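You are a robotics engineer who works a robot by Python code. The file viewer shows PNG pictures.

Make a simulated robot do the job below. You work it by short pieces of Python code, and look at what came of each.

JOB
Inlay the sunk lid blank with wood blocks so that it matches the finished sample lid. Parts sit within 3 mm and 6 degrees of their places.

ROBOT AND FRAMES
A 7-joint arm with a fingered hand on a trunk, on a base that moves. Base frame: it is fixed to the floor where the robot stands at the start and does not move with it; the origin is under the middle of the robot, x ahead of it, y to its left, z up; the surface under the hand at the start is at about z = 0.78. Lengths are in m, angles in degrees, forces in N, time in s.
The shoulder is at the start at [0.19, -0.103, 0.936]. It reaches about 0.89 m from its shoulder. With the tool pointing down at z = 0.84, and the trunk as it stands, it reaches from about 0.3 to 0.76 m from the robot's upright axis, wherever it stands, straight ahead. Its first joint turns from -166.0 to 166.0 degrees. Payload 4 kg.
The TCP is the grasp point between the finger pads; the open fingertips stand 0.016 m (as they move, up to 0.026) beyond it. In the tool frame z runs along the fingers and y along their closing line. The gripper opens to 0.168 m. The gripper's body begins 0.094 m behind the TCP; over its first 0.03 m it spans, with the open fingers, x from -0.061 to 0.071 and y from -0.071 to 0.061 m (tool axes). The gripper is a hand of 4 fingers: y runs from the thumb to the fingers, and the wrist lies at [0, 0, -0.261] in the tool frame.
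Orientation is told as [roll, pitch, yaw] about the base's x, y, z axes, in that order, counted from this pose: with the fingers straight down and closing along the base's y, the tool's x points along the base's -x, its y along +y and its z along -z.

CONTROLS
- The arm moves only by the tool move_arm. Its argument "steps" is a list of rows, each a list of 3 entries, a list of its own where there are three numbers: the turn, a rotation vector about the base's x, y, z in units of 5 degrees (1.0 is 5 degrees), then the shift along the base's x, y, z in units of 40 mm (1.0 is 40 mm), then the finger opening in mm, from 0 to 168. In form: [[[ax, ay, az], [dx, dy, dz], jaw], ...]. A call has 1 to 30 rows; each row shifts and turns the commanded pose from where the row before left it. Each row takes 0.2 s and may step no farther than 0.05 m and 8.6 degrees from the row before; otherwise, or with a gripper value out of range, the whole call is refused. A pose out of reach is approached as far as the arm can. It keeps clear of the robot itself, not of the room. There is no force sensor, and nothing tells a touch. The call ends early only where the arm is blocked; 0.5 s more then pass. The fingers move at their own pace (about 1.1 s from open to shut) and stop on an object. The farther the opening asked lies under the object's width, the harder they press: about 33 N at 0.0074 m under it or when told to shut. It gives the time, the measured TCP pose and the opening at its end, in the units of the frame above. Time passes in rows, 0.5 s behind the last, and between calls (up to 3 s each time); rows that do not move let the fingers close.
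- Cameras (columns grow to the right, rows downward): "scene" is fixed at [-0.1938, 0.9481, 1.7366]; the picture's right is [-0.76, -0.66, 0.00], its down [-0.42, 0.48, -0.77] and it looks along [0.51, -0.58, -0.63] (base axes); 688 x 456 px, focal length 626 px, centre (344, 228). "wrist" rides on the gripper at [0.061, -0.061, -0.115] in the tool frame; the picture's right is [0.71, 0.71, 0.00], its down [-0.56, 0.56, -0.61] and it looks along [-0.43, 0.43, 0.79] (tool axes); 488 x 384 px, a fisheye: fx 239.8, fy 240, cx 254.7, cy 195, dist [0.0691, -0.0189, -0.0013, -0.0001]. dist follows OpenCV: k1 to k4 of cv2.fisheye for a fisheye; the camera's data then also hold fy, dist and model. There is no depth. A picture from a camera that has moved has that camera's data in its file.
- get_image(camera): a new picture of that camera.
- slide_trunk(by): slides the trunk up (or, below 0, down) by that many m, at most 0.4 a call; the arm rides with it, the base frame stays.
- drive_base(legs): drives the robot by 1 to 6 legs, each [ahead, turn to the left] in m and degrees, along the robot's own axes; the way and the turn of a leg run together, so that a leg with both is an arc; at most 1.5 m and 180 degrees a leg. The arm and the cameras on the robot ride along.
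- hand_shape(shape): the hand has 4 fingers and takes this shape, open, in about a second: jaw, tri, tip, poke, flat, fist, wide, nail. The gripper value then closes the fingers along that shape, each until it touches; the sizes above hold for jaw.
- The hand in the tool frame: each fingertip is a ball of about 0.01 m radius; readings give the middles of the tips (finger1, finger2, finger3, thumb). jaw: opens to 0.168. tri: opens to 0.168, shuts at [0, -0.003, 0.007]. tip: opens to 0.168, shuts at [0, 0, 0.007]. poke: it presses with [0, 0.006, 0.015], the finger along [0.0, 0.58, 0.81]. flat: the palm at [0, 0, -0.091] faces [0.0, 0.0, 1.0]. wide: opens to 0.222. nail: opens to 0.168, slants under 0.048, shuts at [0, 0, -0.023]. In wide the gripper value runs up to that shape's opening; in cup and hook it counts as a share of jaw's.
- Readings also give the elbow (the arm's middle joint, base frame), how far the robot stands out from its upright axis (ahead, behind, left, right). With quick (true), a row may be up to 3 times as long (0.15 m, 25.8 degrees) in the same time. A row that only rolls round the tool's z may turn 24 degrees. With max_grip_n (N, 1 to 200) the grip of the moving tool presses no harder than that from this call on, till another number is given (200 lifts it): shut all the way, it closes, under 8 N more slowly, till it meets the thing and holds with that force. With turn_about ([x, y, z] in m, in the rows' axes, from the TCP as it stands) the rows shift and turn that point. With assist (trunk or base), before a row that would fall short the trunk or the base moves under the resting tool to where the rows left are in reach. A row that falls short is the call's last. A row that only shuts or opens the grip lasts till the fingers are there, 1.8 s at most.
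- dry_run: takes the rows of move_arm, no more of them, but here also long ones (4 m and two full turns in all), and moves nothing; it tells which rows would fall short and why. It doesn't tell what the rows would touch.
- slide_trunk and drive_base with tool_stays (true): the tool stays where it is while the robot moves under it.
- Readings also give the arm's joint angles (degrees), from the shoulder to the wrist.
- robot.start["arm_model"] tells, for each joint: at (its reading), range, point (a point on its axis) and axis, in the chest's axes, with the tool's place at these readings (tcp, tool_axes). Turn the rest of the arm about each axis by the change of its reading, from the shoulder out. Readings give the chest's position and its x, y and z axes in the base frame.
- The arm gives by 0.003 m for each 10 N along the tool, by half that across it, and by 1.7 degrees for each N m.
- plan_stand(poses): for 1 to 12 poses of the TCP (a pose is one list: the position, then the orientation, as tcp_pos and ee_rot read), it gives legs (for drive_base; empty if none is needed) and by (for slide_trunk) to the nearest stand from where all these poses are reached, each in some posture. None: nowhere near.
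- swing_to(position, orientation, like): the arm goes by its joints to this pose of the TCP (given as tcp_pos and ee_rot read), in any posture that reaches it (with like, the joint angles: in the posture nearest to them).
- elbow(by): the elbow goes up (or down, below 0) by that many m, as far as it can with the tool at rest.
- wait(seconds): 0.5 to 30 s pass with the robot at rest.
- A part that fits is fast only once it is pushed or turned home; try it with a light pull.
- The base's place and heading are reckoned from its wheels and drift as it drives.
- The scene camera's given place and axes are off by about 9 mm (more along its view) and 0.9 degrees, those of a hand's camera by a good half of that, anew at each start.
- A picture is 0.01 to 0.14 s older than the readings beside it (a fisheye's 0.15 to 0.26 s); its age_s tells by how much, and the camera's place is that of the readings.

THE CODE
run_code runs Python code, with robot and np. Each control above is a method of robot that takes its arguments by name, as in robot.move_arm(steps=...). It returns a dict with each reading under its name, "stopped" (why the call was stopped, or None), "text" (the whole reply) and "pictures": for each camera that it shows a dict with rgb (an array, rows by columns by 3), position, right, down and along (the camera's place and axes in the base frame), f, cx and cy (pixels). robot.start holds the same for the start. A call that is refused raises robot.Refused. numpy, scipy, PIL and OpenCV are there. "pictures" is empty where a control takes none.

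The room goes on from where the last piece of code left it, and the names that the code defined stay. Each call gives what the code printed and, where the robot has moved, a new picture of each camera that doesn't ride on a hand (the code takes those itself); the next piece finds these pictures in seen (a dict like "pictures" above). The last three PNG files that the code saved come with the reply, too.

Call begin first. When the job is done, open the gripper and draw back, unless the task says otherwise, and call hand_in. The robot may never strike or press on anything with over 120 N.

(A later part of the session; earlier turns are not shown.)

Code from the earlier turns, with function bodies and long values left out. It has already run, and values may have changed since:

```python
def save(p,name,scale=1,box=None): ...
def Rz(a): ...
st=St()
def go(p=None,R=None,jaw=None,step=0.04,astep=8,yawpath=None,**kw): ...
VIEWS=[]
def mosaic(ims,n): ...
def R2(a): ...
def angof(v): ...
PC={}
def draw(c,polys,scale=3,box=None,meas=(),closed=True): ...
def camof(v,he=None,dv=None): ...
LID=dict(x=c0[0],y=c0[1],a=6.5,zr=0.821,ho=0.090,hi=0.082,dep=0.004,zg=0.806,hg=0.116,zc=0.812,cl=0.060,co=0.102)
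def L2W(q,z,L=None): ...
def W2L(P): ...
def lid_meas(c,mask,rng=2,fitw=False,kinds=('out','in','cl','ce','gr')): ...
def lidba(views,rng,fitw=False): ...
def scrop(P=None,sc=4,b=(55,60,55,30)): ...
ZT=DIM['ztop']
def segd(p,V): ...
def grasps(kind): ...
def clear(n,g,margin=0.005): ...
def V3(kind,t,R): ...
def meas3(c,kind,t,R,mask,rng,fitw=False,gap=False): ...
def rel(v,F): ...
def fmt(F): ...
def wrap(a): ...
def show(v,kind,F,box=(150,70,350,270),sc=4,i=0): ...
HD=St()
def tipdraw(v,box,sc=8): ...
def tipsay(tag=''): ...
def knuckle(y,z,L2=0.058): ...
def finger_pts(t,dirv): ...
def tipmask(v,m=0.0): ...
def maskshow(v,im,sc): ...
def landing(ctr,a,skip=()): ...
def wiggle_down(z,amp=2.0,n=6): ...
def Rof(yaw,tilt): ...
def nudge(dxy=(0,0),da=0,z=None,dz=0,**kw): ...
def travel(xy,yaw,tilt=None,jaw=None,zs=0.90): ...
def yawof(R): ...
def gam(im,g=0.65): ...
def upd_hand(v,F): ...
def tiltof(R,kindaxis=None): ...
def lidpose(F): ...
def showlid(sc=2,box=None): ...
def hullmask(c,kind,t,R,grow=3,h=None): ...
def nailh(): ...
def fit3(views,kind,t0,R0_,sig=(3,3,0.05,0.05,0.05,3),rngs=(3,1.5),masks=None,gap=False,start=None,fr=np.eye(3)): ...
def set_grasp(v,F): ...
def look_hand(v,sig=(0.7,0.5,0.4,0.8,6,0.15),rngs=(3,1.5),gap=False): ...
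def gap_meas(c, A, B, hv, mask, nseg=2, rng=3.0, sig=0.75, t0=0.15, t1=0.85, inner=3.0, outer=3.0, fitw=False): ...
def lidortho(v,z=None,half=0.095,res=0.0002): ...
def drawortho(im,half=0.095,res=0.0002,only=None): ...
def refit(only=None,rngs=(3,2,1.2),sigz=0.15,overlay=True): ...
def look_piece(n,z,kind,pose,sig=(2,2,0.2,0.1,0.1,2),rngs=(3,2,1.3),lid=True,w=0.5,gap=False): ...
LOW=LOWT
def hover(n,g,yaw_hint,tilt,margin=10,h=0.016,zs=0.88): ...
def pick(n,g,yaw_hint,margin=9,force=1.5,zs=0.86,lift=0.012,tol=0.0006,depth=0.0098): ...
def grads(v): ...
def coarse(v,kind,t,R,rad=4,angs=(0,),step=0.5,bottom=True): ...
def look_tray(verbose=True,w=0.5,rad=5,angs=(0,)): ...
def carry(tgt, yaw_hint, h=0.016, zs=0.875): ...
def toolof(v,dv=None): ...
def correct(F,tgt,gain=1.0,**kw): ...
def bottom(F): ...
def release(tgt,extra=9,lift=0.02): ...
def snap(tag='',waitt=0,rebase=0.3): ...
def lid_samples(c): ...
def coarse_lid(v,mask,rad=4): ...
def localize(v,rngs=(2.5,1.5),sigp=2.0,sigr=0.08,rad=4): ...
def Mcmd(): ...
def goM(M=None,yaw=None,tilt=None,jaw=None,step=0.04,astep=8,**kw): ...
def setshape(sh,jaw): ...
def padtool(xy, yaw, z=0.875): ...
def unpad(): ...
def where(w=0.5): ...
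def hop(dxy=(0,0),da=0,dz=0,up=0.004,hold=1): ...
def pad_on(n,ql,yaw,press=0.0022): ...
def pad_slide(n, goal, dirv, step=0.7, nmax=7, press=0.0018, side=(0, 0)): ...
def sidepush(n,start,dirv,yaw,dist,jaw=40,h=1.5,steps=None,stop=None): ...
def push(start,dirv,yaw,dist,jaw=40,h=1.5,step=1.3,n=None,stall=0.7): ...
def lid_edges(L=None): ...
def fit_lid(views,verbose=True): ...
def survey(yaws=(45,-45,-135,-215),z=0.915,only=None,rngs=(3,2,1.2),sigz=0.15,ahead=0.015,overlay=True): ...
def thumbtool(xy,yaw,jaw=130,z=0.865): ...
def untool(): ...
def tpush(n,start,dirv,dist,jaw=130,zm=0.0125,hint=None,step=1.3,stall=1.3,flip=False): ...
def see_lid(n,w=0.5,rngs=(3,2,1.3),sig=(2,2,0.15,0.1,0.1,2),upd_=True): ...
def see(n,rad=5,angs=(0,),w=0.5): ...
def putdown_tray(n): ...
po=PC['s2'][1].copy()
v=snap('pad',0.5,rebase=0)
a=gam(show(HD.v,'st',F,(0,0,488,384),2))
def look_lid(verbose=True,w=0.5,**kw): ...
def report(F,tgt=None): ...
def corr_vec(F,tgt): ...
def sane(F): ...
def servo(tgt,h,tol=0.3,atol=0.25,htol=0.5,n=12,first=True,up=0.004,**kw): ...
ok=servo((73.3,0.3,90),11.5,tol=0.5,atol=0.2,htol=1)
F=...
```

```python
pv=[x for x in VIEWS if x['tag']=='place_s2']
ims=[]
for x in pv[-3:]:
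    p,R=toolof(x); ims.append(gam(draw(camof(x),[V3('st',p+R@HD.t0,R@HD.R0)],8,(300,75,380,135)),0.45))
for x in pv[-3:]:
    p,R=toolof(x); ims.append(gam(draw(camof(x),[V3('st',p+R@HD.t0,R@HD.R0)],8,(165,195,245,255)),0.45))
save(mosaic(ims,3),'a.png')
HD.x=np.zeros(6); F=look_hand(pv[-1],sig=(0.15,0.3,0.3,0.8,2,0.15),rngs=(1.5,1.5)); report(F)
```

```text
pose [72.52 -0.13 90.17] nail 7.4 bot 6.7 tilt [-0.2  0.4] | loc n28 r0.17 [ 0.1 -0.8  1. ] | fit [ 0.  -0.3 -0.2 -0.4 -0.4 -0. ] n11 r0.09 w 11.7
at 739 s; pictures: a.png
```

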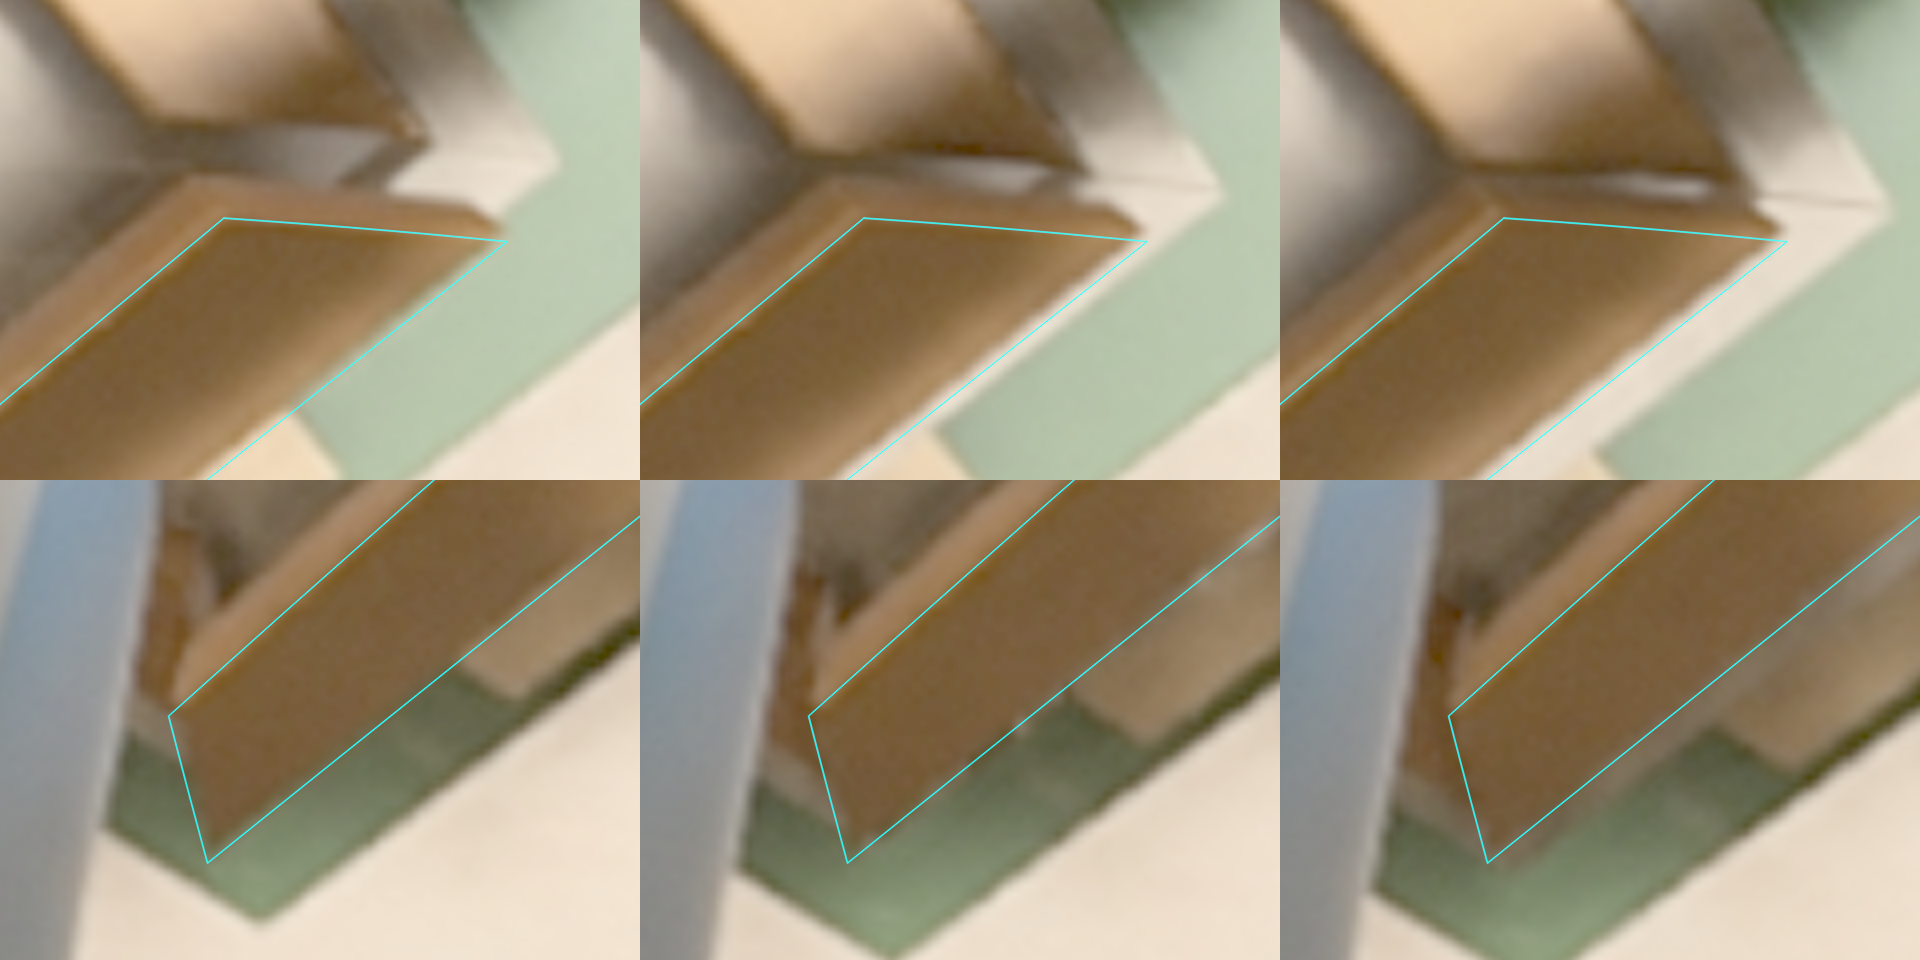

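```python
def look_hand(v,sig=(0.2,0.3,0.3,0.8,2,0.2),rngs=(2,1.5),gap=False):
    p,R=toolof(v); F=fit3(v,HD.kind,p+R@HD.t0,R@HD.R0,sig=sig,rngs=rngs,gap=gap,fr=Rz(yawof(R)),start=HD.x*0.5); HD.x=F['x']; return F
HD.F=F
release((72.5,0,90))
survey(sigz=0.3)
```

```text
placed dx [-0.05 -0.55  0.35 -0.13 -0.08  0.07] sd [0.12 0.24 0.26 0.19 0.2  0.13] n 20 res 0.15 [72.39 -0.54 90.07]
lid offset [ 0.06  0.57 -0.03] sd [0.05 0.06 0.04] n 304
s4 [ -0.04 -72.93   0.08] dz -0.33 sd [0.14 0.04 0.05] n 103 res 0.20 
s1 [  -0.99   73.29 -179.98] dz 0.34 sd [0.13 0.04 0.05] n 109 res 0.12 
s2 [72.83  0.3  90.29] dz -0.10 sd [0.04 0.14 0.05] n 112 res 0.23
at 758 s; pictures: scene, a.png, s.png
```

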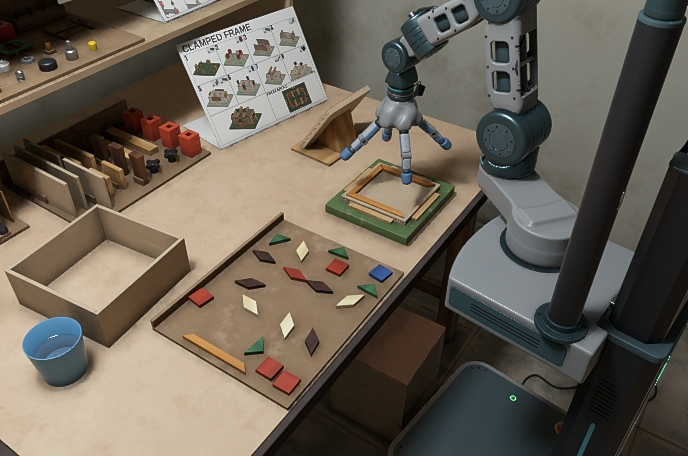

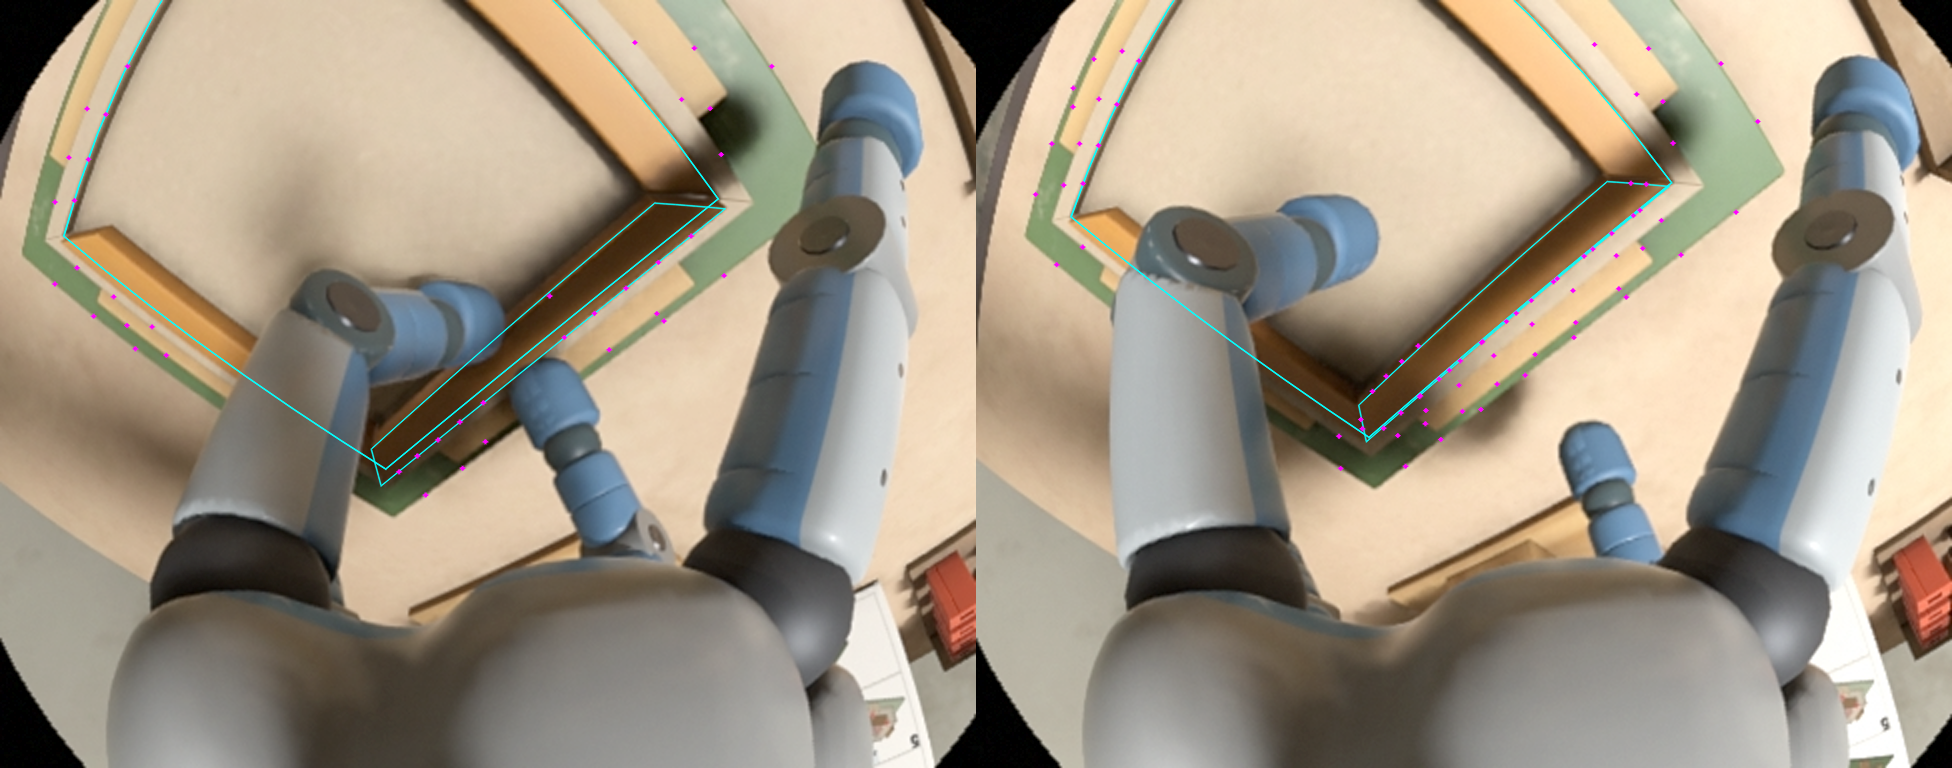

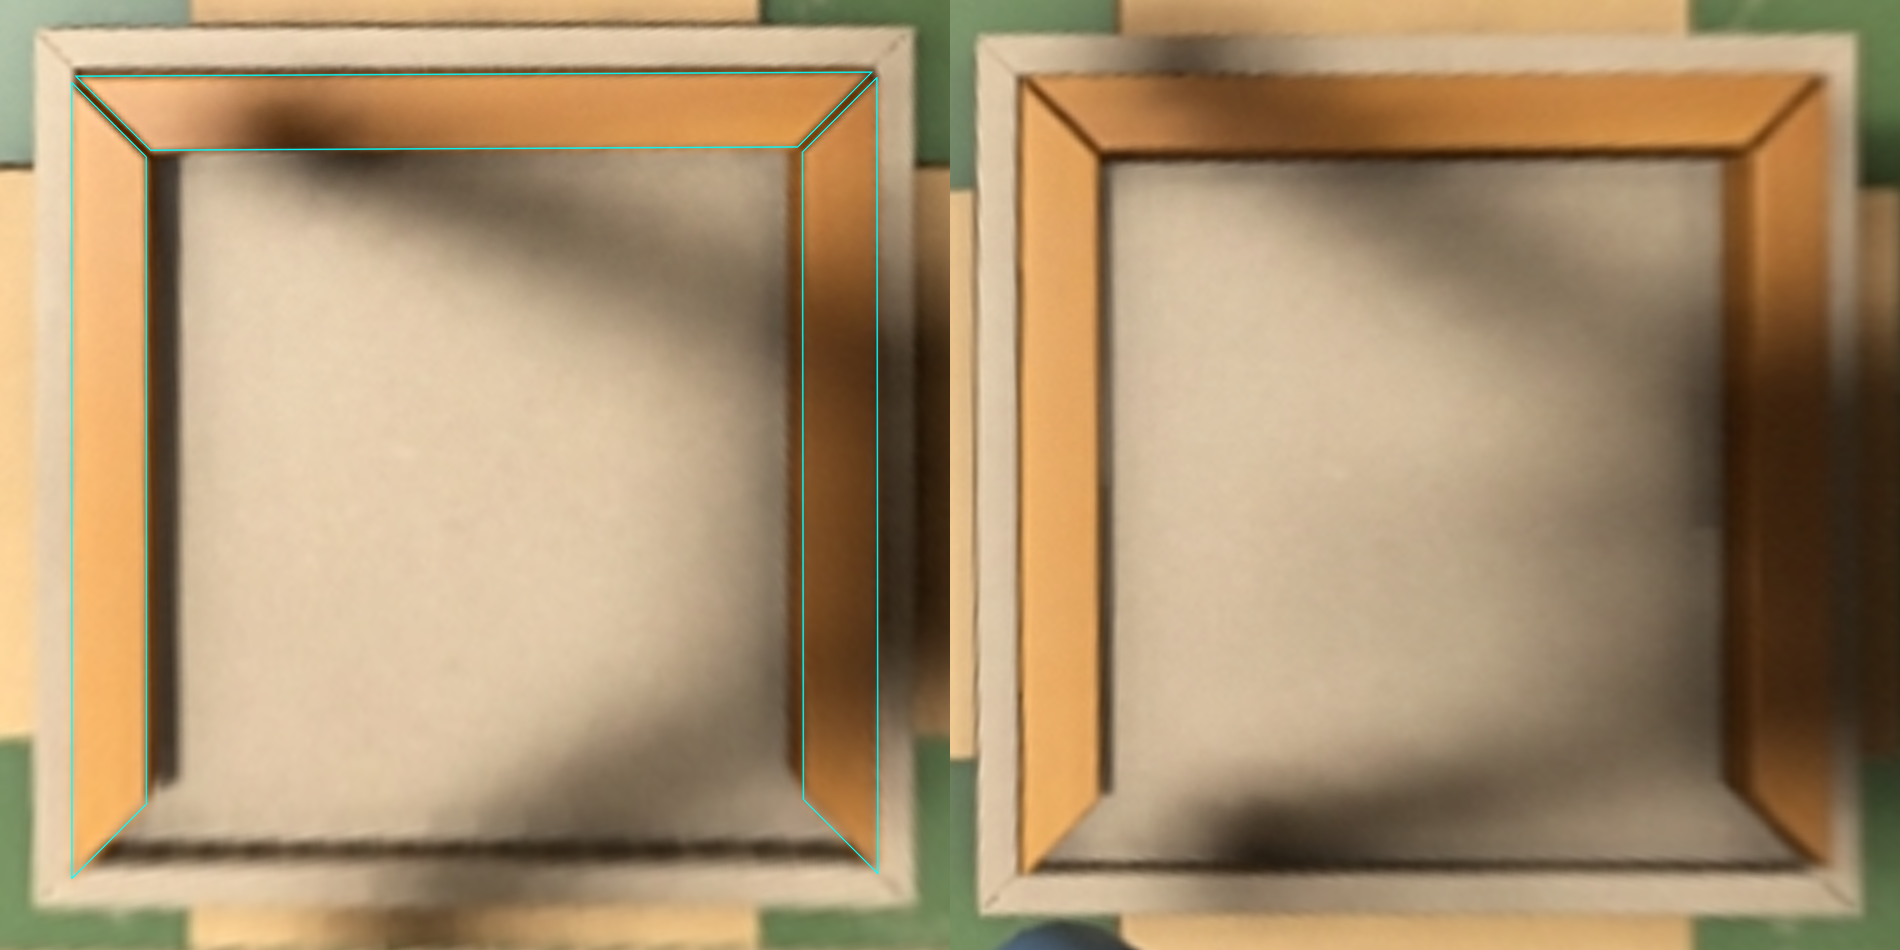

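```python
goM(Mcmd(),jaw=36)
ok=pick('s3',grasps('st')[0],-170,margin=9,zs=0.88,depth=0.0103)
if ok:
    carry((-73.5,-0.3,-90),-83); 
    ok=servo((-73.5,-0.3,-90),11.5,tol=0.4,atol=0.15,htol=1)
    if ok:
        nudge(dz=(7.4-nailh())/1000,step=0.0025); F=look_lid()
    save(showlid(),'b.png')
```

```text
tray dx [ 1.66  0.45  1.11 -0.01  0.    0.27] sd [0.14 0.13 0.26 0.05 0.05 0.07] n 23 res 0.11 | err [2.39 1.23] 0.36 depth -5.81 cmd -6.95
tray dx [-0.32 -0.89  0.81 -0.01 -0.    0.  ] sd [0.14 0.16 0.28 0.05 0.05 0.07] n 23 res 0.11 | err [-0.07 -0.35] -0.14 depth 7.84 cmd 6.82
tray dx [-0.9   3.53  0.38 -0.   -0.   -0.17] sd [0.16 0.21 0.44 0.05 0.05 0.08] n 16 res 0.08 | err [-1.11  4.15] -0.12 depth 8.52 cmd 9.03
closed w 10.0 f2 [-0.1 10.9  7.6] th [  0.6 -18.6   6.9] side [121.8   0.3  -9.5] z 0.8087 0.8057
in hand [-0.6  -4.28 10.55]
lifted dx [0. 0. 0. 0. 0. 0.] sd [0.2 0.3 0.3 0.8 2.  0.2] n 0 res 9.00
lifted w 0.0 f2 [0.2 6.3 6.8] th [ 0.3 -9.7  7.9] side [118.1   1.1  -7.9] z 0.8165 0.8174
CHECK
at 777 s; pictures: scene, a.png
```

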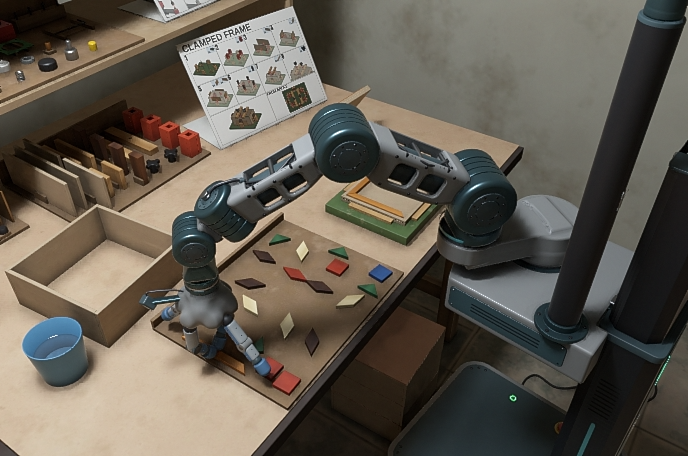

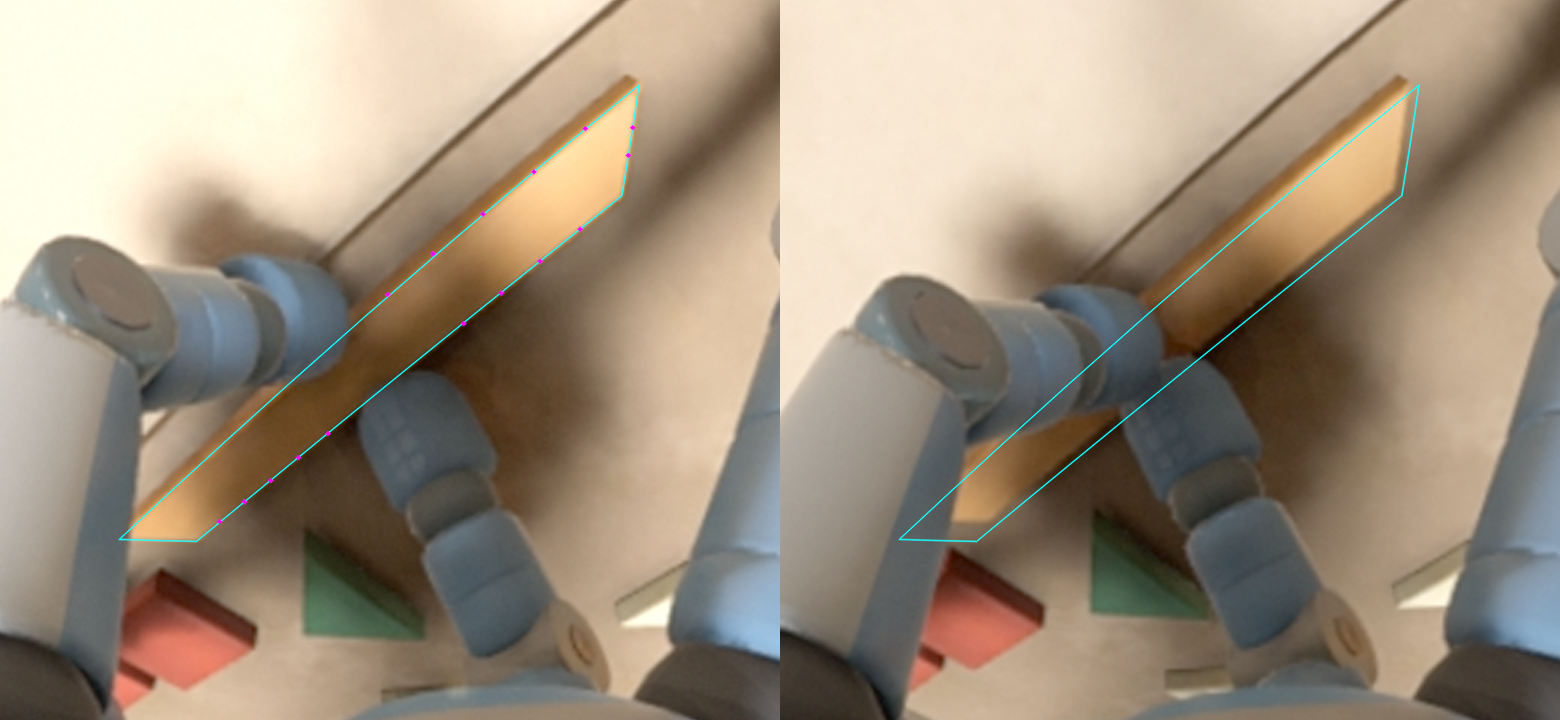

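```python
HD.held=False; go(jaw=26); nudge(dz=0.004); F=see('s3')
hover('s3',grasps('st')[0],-170,0,11,zs=0.82); e,ea=look_tray(); nudge(e,ea); nudge(z=ZT-0.0068+LOW,step=0.006); e,ea=look_tray()
go(jaw=0,max_grip_n=1.5); tipsay(); 
d=R2(PC['s3'][1][2])@[0,0.018]; nudge(d,step=0.003); go(jaw=26); nudge(dz=0.016,step=0.008); PC['s3'][1][:2]+=d
F=see('s3',rad=6,angs=(-4,-2,0,2,4)); print(clear('s3',grasps('st')[0])); save(gam(show(HD.v,'st',F,(0,0,488,384),2)),'a.png')
```

```text
s3 [ 491.1  524.6 -172.7] dx [-1.69  2.09  0.46 -0.01  0.    0.12] sd [0.16 0.13 0.28 0.05 0.05 0.08] n 21 res 0.15
tray dx [-0.31 -0.01  1.07 -0.01  0.   -0.05] sd [0.14 0.14 0.26 0.05 0.05 0.07] n 23 res 0.11 | err [0.1  0.33] -0.07 depth -5.29 cmd -6.62
tray dx [ 0.16  0.28  1.1  -0.01  0.    0.01] sd [0.14 0.17 0.3  0.05 0.05 0.07] n 22 res 0.10 | err [ 0.43 -0.67] -0.01 depth 7.83 cmd 6.76
 w 11.6 f2 [ 0.3 16.5  7.3] th [ -0.7 -14.5   7.5] side [121.9   0.  -10.5] z 0.8082 0.808
s3 [ 493.1  506.3 -172.8] dx [-0.28 -0.36  0.04 -0.   -0.   -0.04] sd [0.14 0.11 0.21 0.05 0.05 0.07] n 23 res 0.07
([(np.float64(37.7), 'tD'), (np.float64(47.4), 'tD')], [[0.616, 0.522], [0.37, 0.491]])
at 789 s; pictures: scene, a.png
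```

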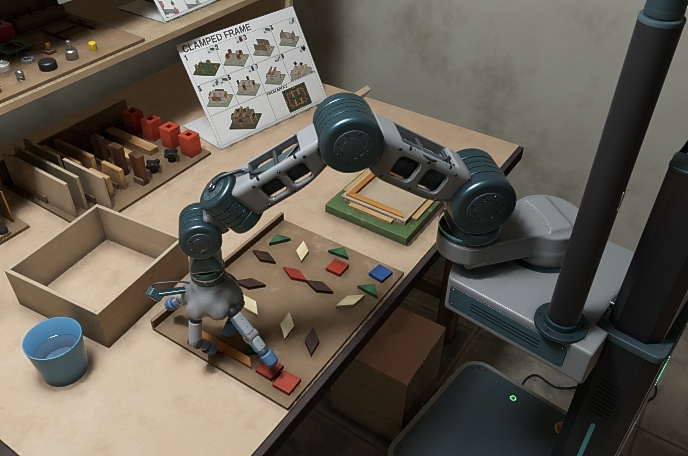

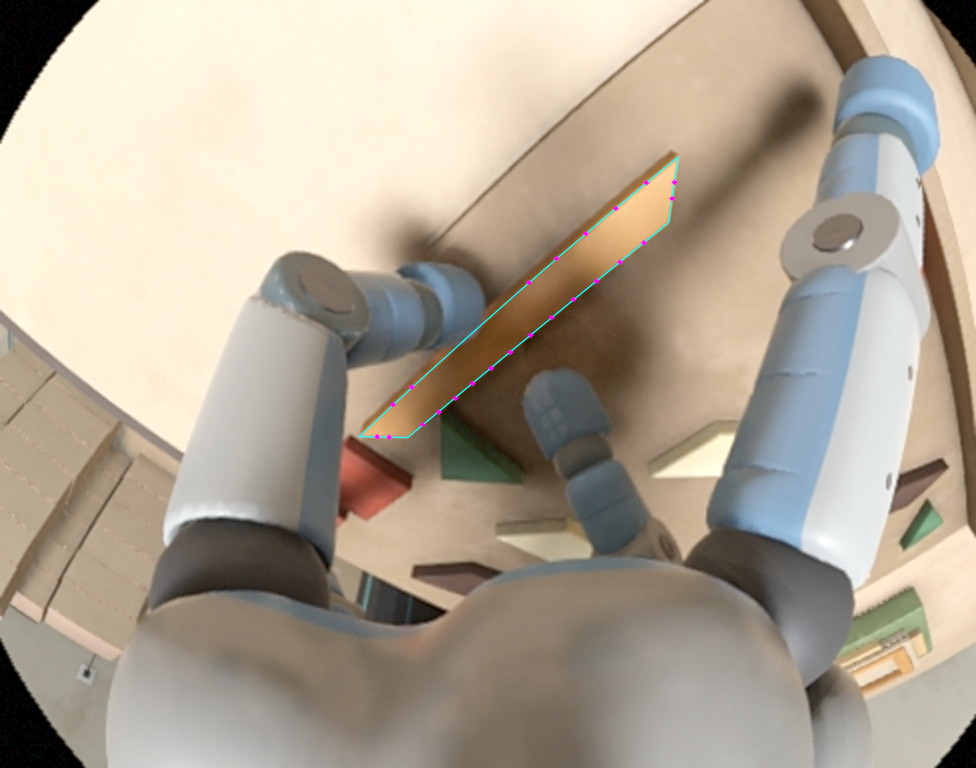

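```python
ok=pick('s3',grasps('st')[0],-170,margin=9,zs=0.82,depth=0.0098)
if ok:
    carry((-73.5,-0.3,-90),-83); 
    ok=servo((-73.5,-0.3,-90),11.5,tol=0.4,atol=0.15,htol=1)
    if ok:
        nudge(dz=(7.4-nailh())/1000,step=0.0025); F=look_lid()
    save(showlid(),'b.png')
```

```text
tray dx [ 0.63 -0.14  1.31 -0.01  0.01  0.03] sd [0.15 0.13 0.26 0.05 0.05 0.07] n 23 res 0.09 | err [ 1.09 -0.16] -0.03 depth -6.32 cmd -7.37
tray dx [-0.37 -0.34  0.98 -0.01  0.    0.07] sd [0.14 0.15 0.29 0.05 0.05 0.07] n 22 res 0.09 | err [-0.87  0.08] -0.06 depth 7.61 cmd 6.58
tray dx [-0.74 -0.23  0.95 -0.01  0.    0.07] sd [0.14 0.15 0.28 0.05 0.05 0.07] n 22 res 0.11 | err [-0.81  0.18] -0.06 depth 7.58 cmd 6.58
tray dx [-0.    0.42  0.82 -0.    0.    0.05] sd [0.14 0.15 0.28 0.05 0.05 0.07] n 22 res 0.08 | err [ 0.6  -0.05] -0.08 depth 7.95 cmd 6.90
tray dx [ 0.27  0.39  0.8  -0.    0.    0.07] sd [0.14 0.15 0.28 0.05 0.05 0.07] n 22 res 0.10 | err [ 0.58 -0.03] -0.06 depth 7.96 cmd 6.90
tray dx [-0.1  -0.3   0.33 -0.   -0.   -0.08] sd [0.16 0.21 0.44 0.05 0.05 0.07] n 17 res 0.07 | err [0.03 0.04] -0.12 depth 9.03 cmd 9.16
closed w 12.9 f2 [ 0.  16.6  7.5] th [  0.  -16.    7.2] side [121.4   0.1 -10.6] z 0.8071 0.8056
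in hand [ 0.02 -0.03 10.07]
lifted dx [-0.02  0.09 -0.01 -0.34  0.04 -0.04] sd [0.13 0.14 0.26 0.63 0.39 0.19] n 17 res 0.08
lifted w 12.9 f2 [ 0.  16.6  7.5] th [ -0.1 -14.8   6.9] side [121.4   0.1 -10.6] z 0.8172 0.8175
OK
yaw -83.2442226115935 [-31.6, 72.8, 15.8, 135.1, 0.1, 28.9, -47.8] 0.0107
  err [ 0.58 -1.9  -0.25] nail 15.4 bot 14.9 tilt [0.1 0.6] | loc n18 r0.12 [ 1.1 -1.1 -0.2] | fit [0.2 0.2 0.1 0.4 0.3 0. ] n15 r0.10 w 10.7
  err [0.34 0.51 0.27] nail 11.5 bot 11.1 tilt [-0.   0.6] | loc n16 r0.11 [ 1.1 -0.9 -0.5] | fit [0.1 0.2 0.1 0.5 0.3 0. ] n15 r0.09 w 10.7
  err [0.36 0.2  0.27] nail 12.2 bot 11.7 tilt [-0.   0.6] | loc n16 r0.12 [ 1.2 -1.1  0.3] | fit [0.1 0.2 0.1 0.5 0.3 0. ] n15 r0.09 w 10.7
  err [-0.41 -0.07  0.05] nail 11.2 bot 10.7 tilt [-0.1  0.5] | loc n16 r0.11 [ 0.6 -1.3 -0.3] | fit [0.1 0.2 0.1 0.4 0.3 0. ] n15 r0.08 w 10.7
  err [-0.4   0.09  0.05] nail 12.0 bot 11.5 tilt [-0.1  0.5] | loc n16 r0.10 [ 0.8 -1.3  0.1] | fit [0.1 0.2 0.1 0.4 0.3 0. ] n15 r0.10 w 10.7
  err [0.33 0.27 0.04] nail 11.7 bot 11.2 tilt [-0.1  0.5] | loc n15 r0.09 [ 1.3 -0.8  0. ] | fit [0.1 0.1 0.1 0.4 0.3 0. ] n15 r0.08 w 10.7
  err [0.41 0.46 0.04] nail 11.5 bot 11.1 tilt [-0.1  0.5] | loc n15 r0.09 [ 1.4 -0.6 -0. ] | fit [0.1 0.2 0.1 0.4 0.3 0. ] n15 r0.09 w 10.7
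  err [ 0.01 -0.82  0.03] nail 11.2 bot 10.7 tilt [-0.1  0.5] | loc n14 r0.09 [ 1.6 -1.2 -0.3] | fit [0.1 0.2 0.1 0.4 0.3 0. ] n15 r0.10 w 10.7
  err [-0.38  0.1   0.05] nail 10.9 bot 10.5 tilt [-0.1  0.5] | loc n17 r0.13 [ 0.5 -1.  -0.1] | fit [0.1 0.1 0.1 0.4 0.3 0. ] n15 r0.10 w 10.7
  pose [-73.7   -0.12 -89.94] nail 7.4 bot 6.9 tilt [-0.   0.5] | loc n15 r0.13 [ 0.9 -0.8 -0.1] | fit [0.1 0.1 0.1 0.5 0.3 0. ] n15 r0.11 w 10.7
at 822 s; pictures: scene, a.png, b.png
```

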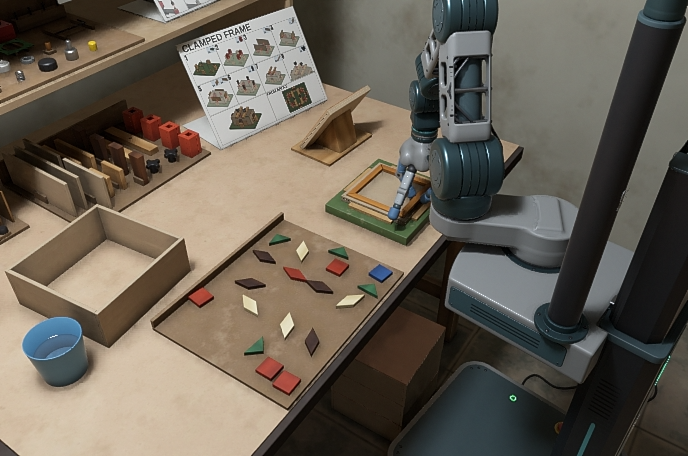

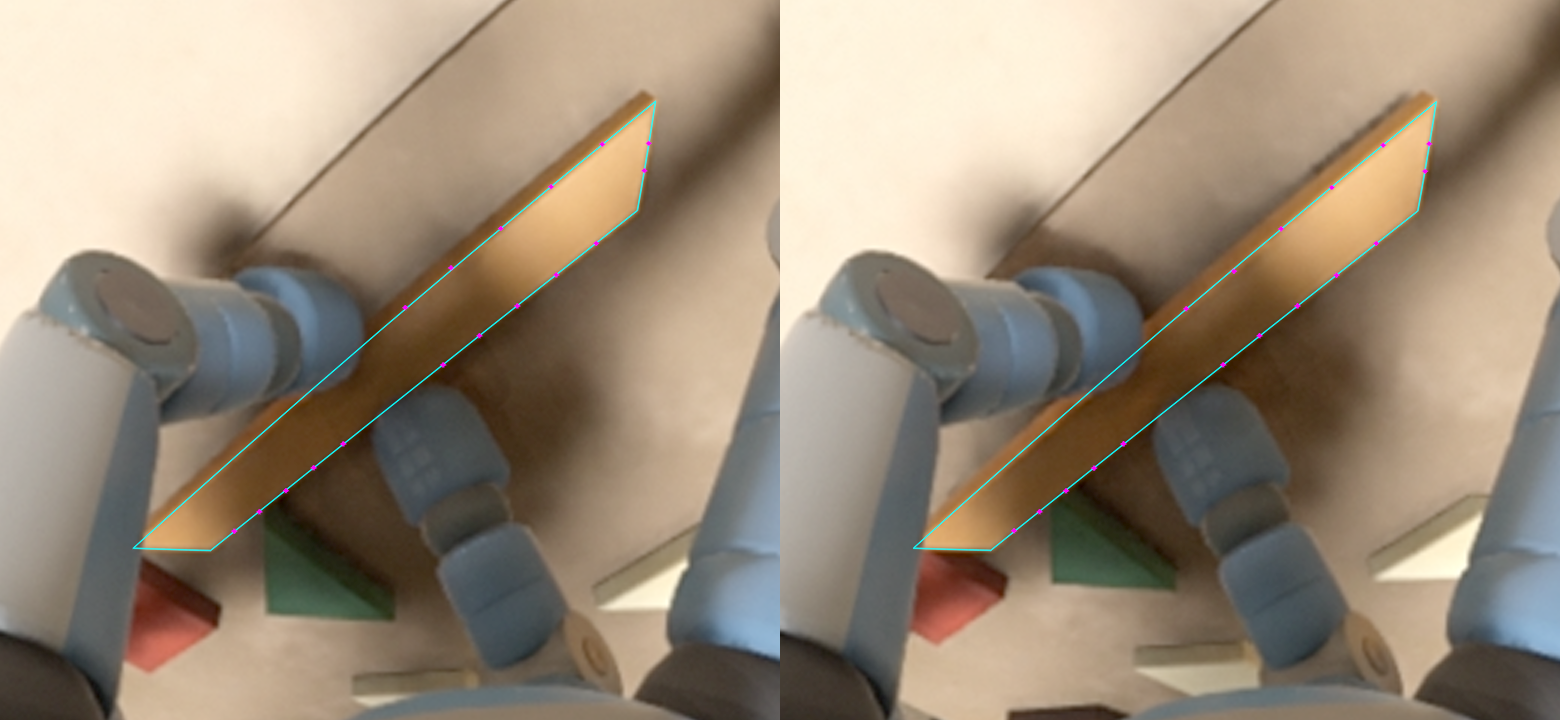

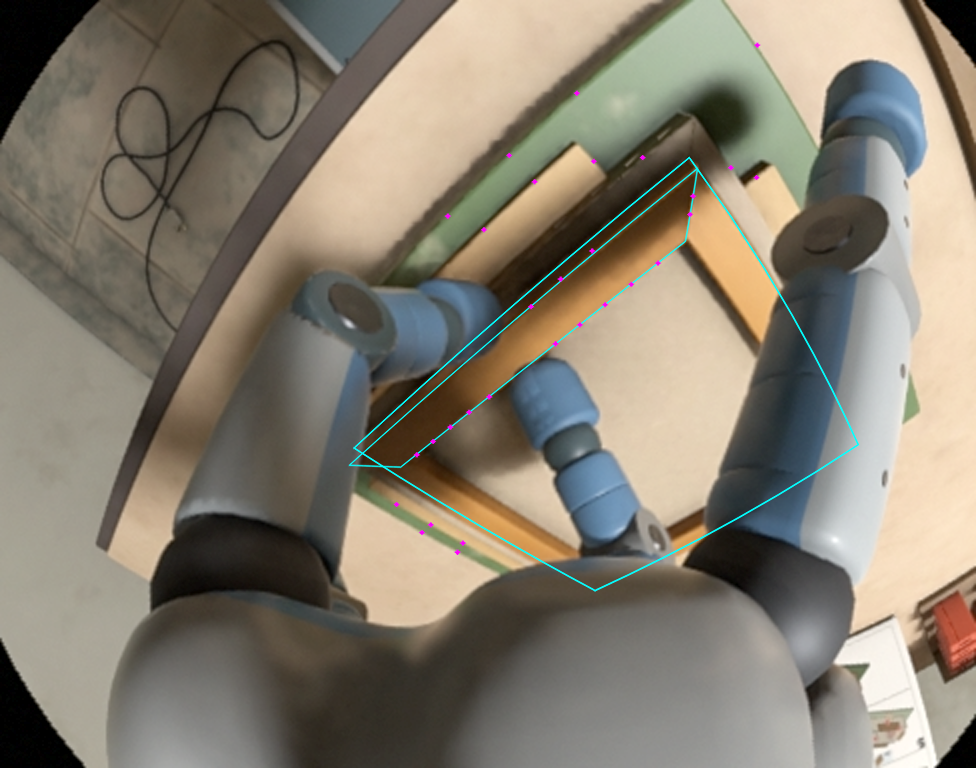

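```python
nudge(R2(LID['a'])@[0.0013,0.0]); F=look_lid(); lp=lidpose(F)
if sane(F) and -72.75<lp[0]<-71.6 and abs(lp[1])<0.7 and abs(wrap(lp[2]+90))<0.25:
    release((-72.5,0,-90)); survey(sigz=0.3)
```

```text
pose [-72.19  -0.31 -89.96] nail 7.2 bot 6.8 tilt [1.  0.2] | loc n14 r0.09 [ 1.1 -1.  -0.7] | fit [ 0.1  0.2  0.1  0.2 -0.8  0. ] n14 r0.06 w 10.7
placed dx [ 0.19 -0.29 -0.25  0.13  0.06 -0.02] sd [0.12 0.21 0.26 0.19 0.2  0.11] n 28 res 0.17 [-72.35  -0.31 -90.02]
lid offset [ 0.1   0.54 -0.05] sd [0.07 0.06 0.04] n 240
s4 [  0.59 -72.93   0.04] dz -0.64 sd [0.16 0.04 0.05] n 109 res 0.17 
s1 [  -0.62   73.31 -179.98] dz 0.26 sd [0.15 0.04 0.05] n 109 res 0.11 
s2 [72.85  0.22 90.31] dz -0.18 sd [0.04 0.15 0.05] n 112 res 0.16 
s3 [-72.44  -0.33 -90.16] dz -0.71 sd [0.05 0.15 0.06] n 110 res 0.27
at 842 s; pictures: scene, a.png, s.png
```

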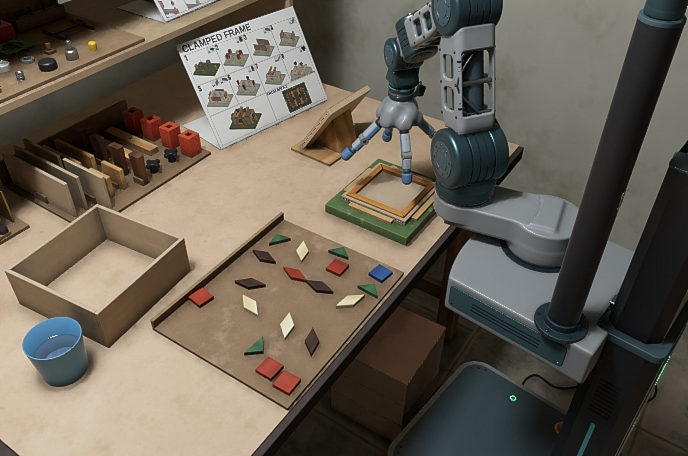

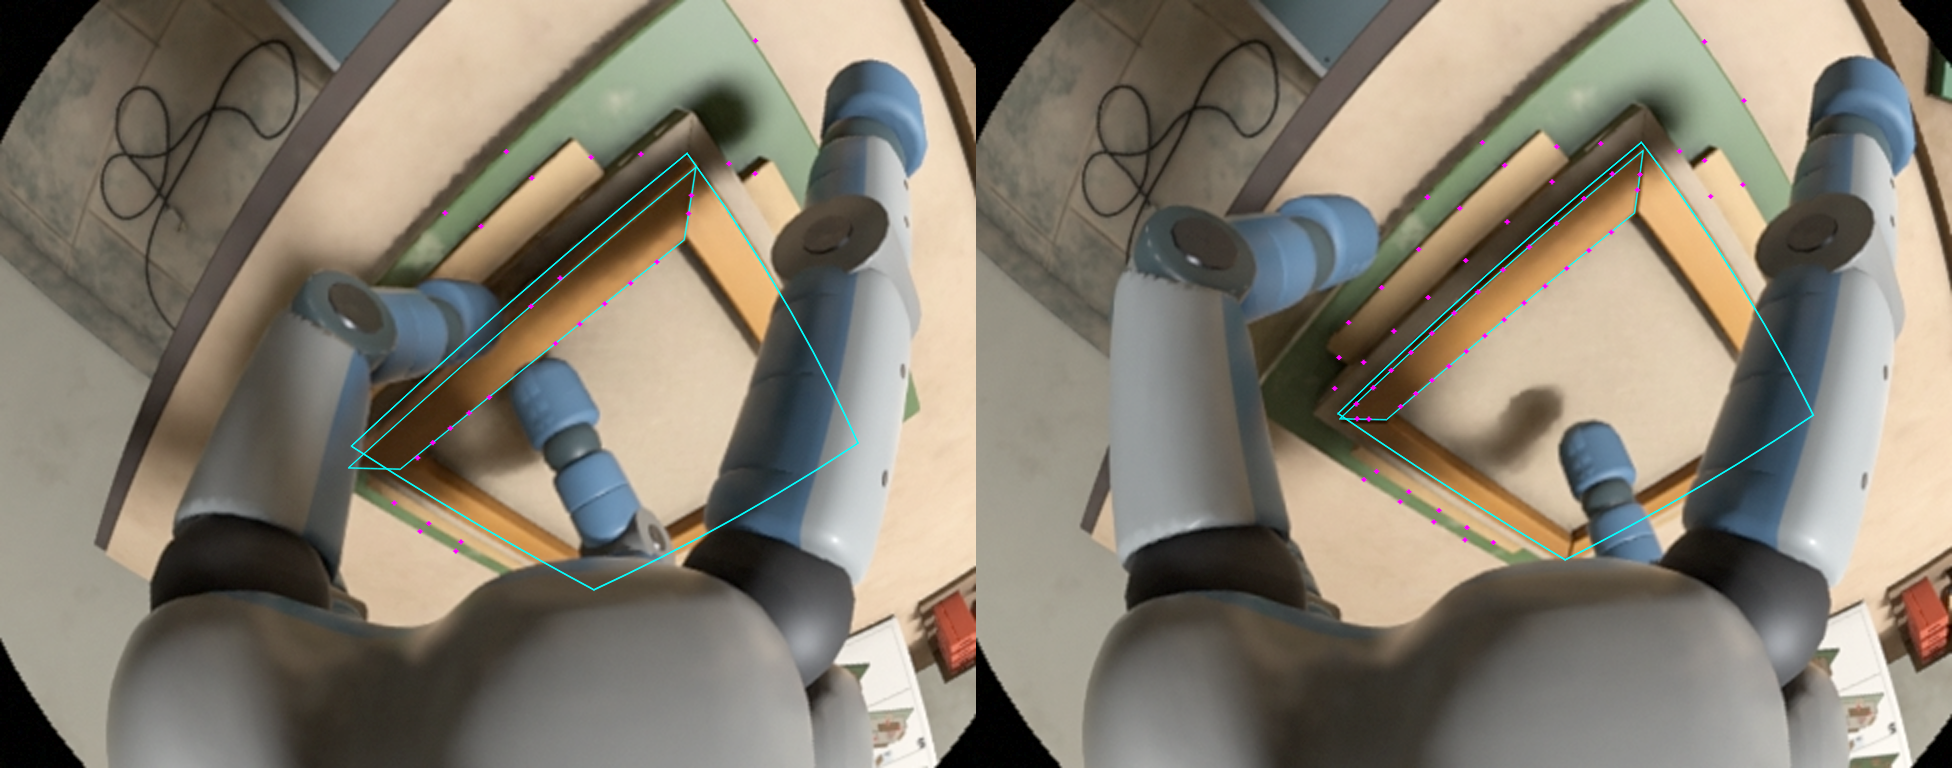

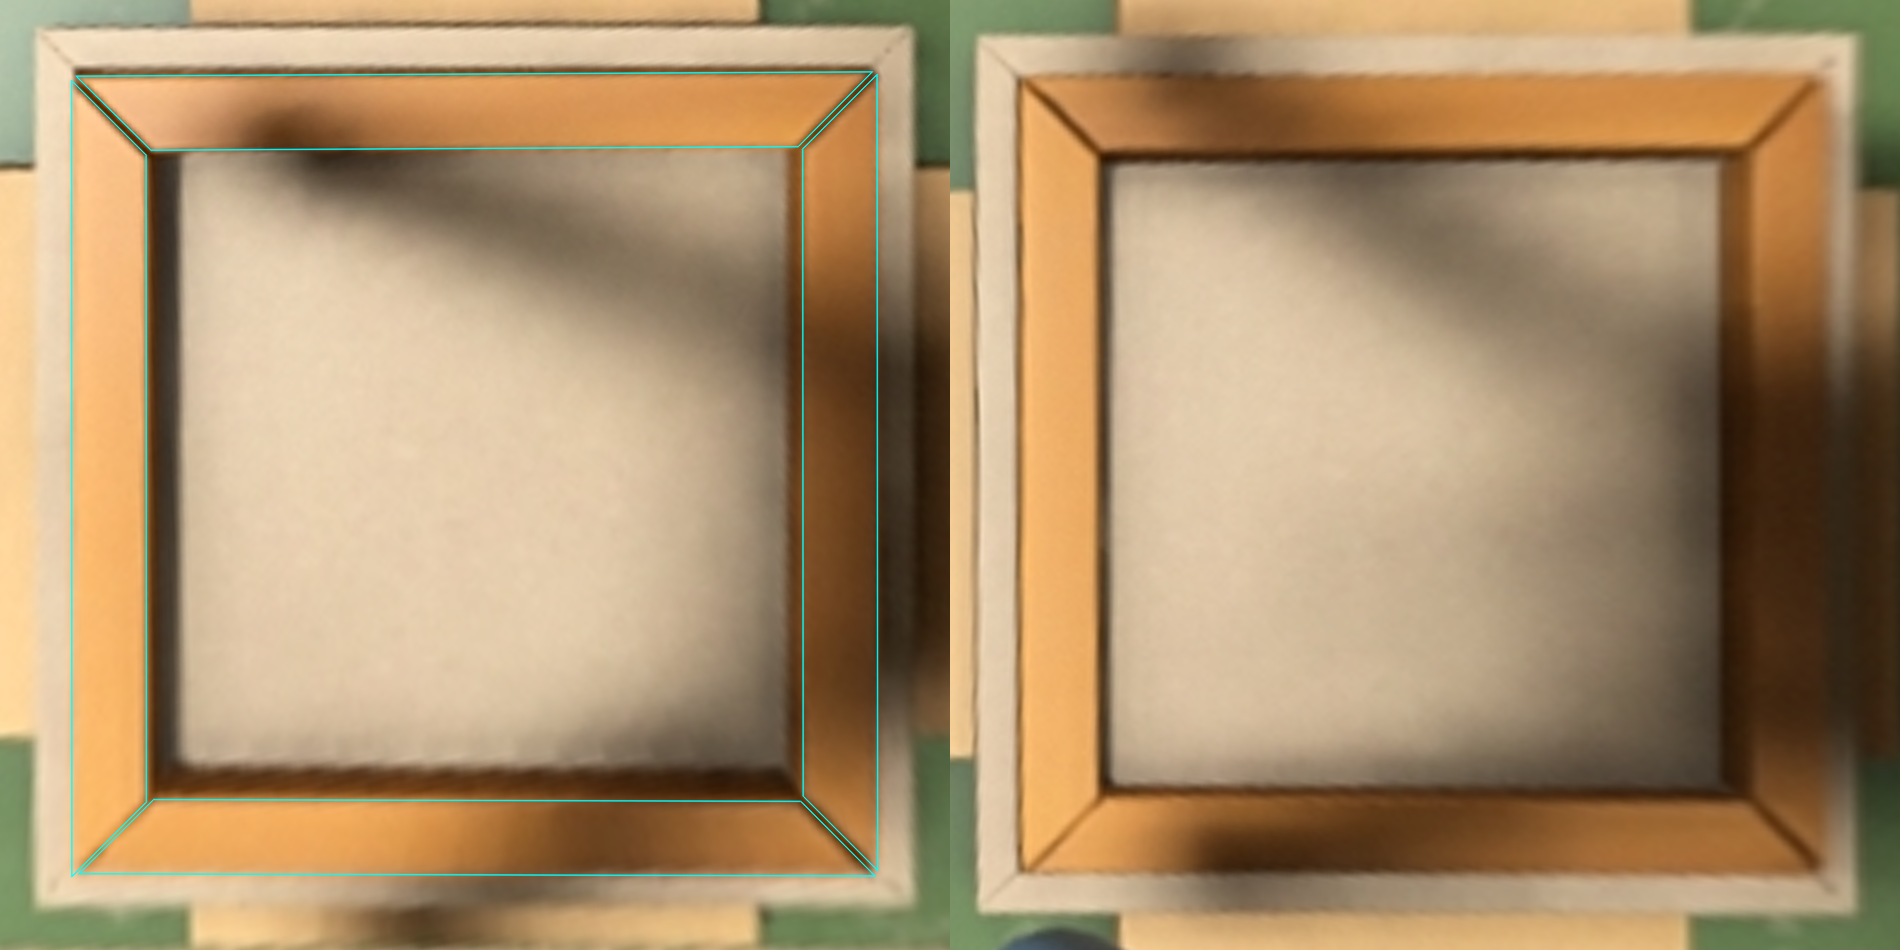

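```python
goM(Mcmd(),jaw=40)
push((-51,0),(-1,0),LID['a']-180,7.5,h=0.8)
push((51,0),(1,0),LID['a']-180,7.5,h=0.8)
survey(sigz=0.3)
```

```text
push (cmd,act,h,rot) [(3.6, 3.4, 0.6, [-0.1, 0.3]), (4.9, 4.9, 0.5, [-0.1, 0.2]), (6.2, 5.5, 0.8, [-0.1, 0.3]), (7.5, 7.1, 1.2, [-0.1, 0.3])]
push (cmd,act,h,rot) [(3.6, 3.2, 1.8, [-0.1, 0.3]), (4.9, 4.7, 1.8, [-0.1, 0.2]), (6.2, 5.6, 1.9, [-0.1, 0.2]), (7.5, 6.6, 2.0, [-0.1, 0.2])]
lid offset [ 0.48  0.51 -0.06] sd [0.06 0.06 0.04] n 263
s4 [  0.6  -72.93   0.02] dz -0.38 sd [0.17 0.04 0.05] n 109 res 0.20 
s1 [  -0.76   73.22 -179.98] dz 0.40 sd [0.14 0.04 0.05] n 110 res 0.15 
s2 [73.31  0.32 90.  ] dz -0.07 sd [0.04 0.14 0.06] n 112 res 0.17 
s3 [-72.81  -0.12 -89.91] dz -0.49 sd [0.04 0.16 0.05] n 110 res 0.27
at 883 s; pictures: scene, s.png
```

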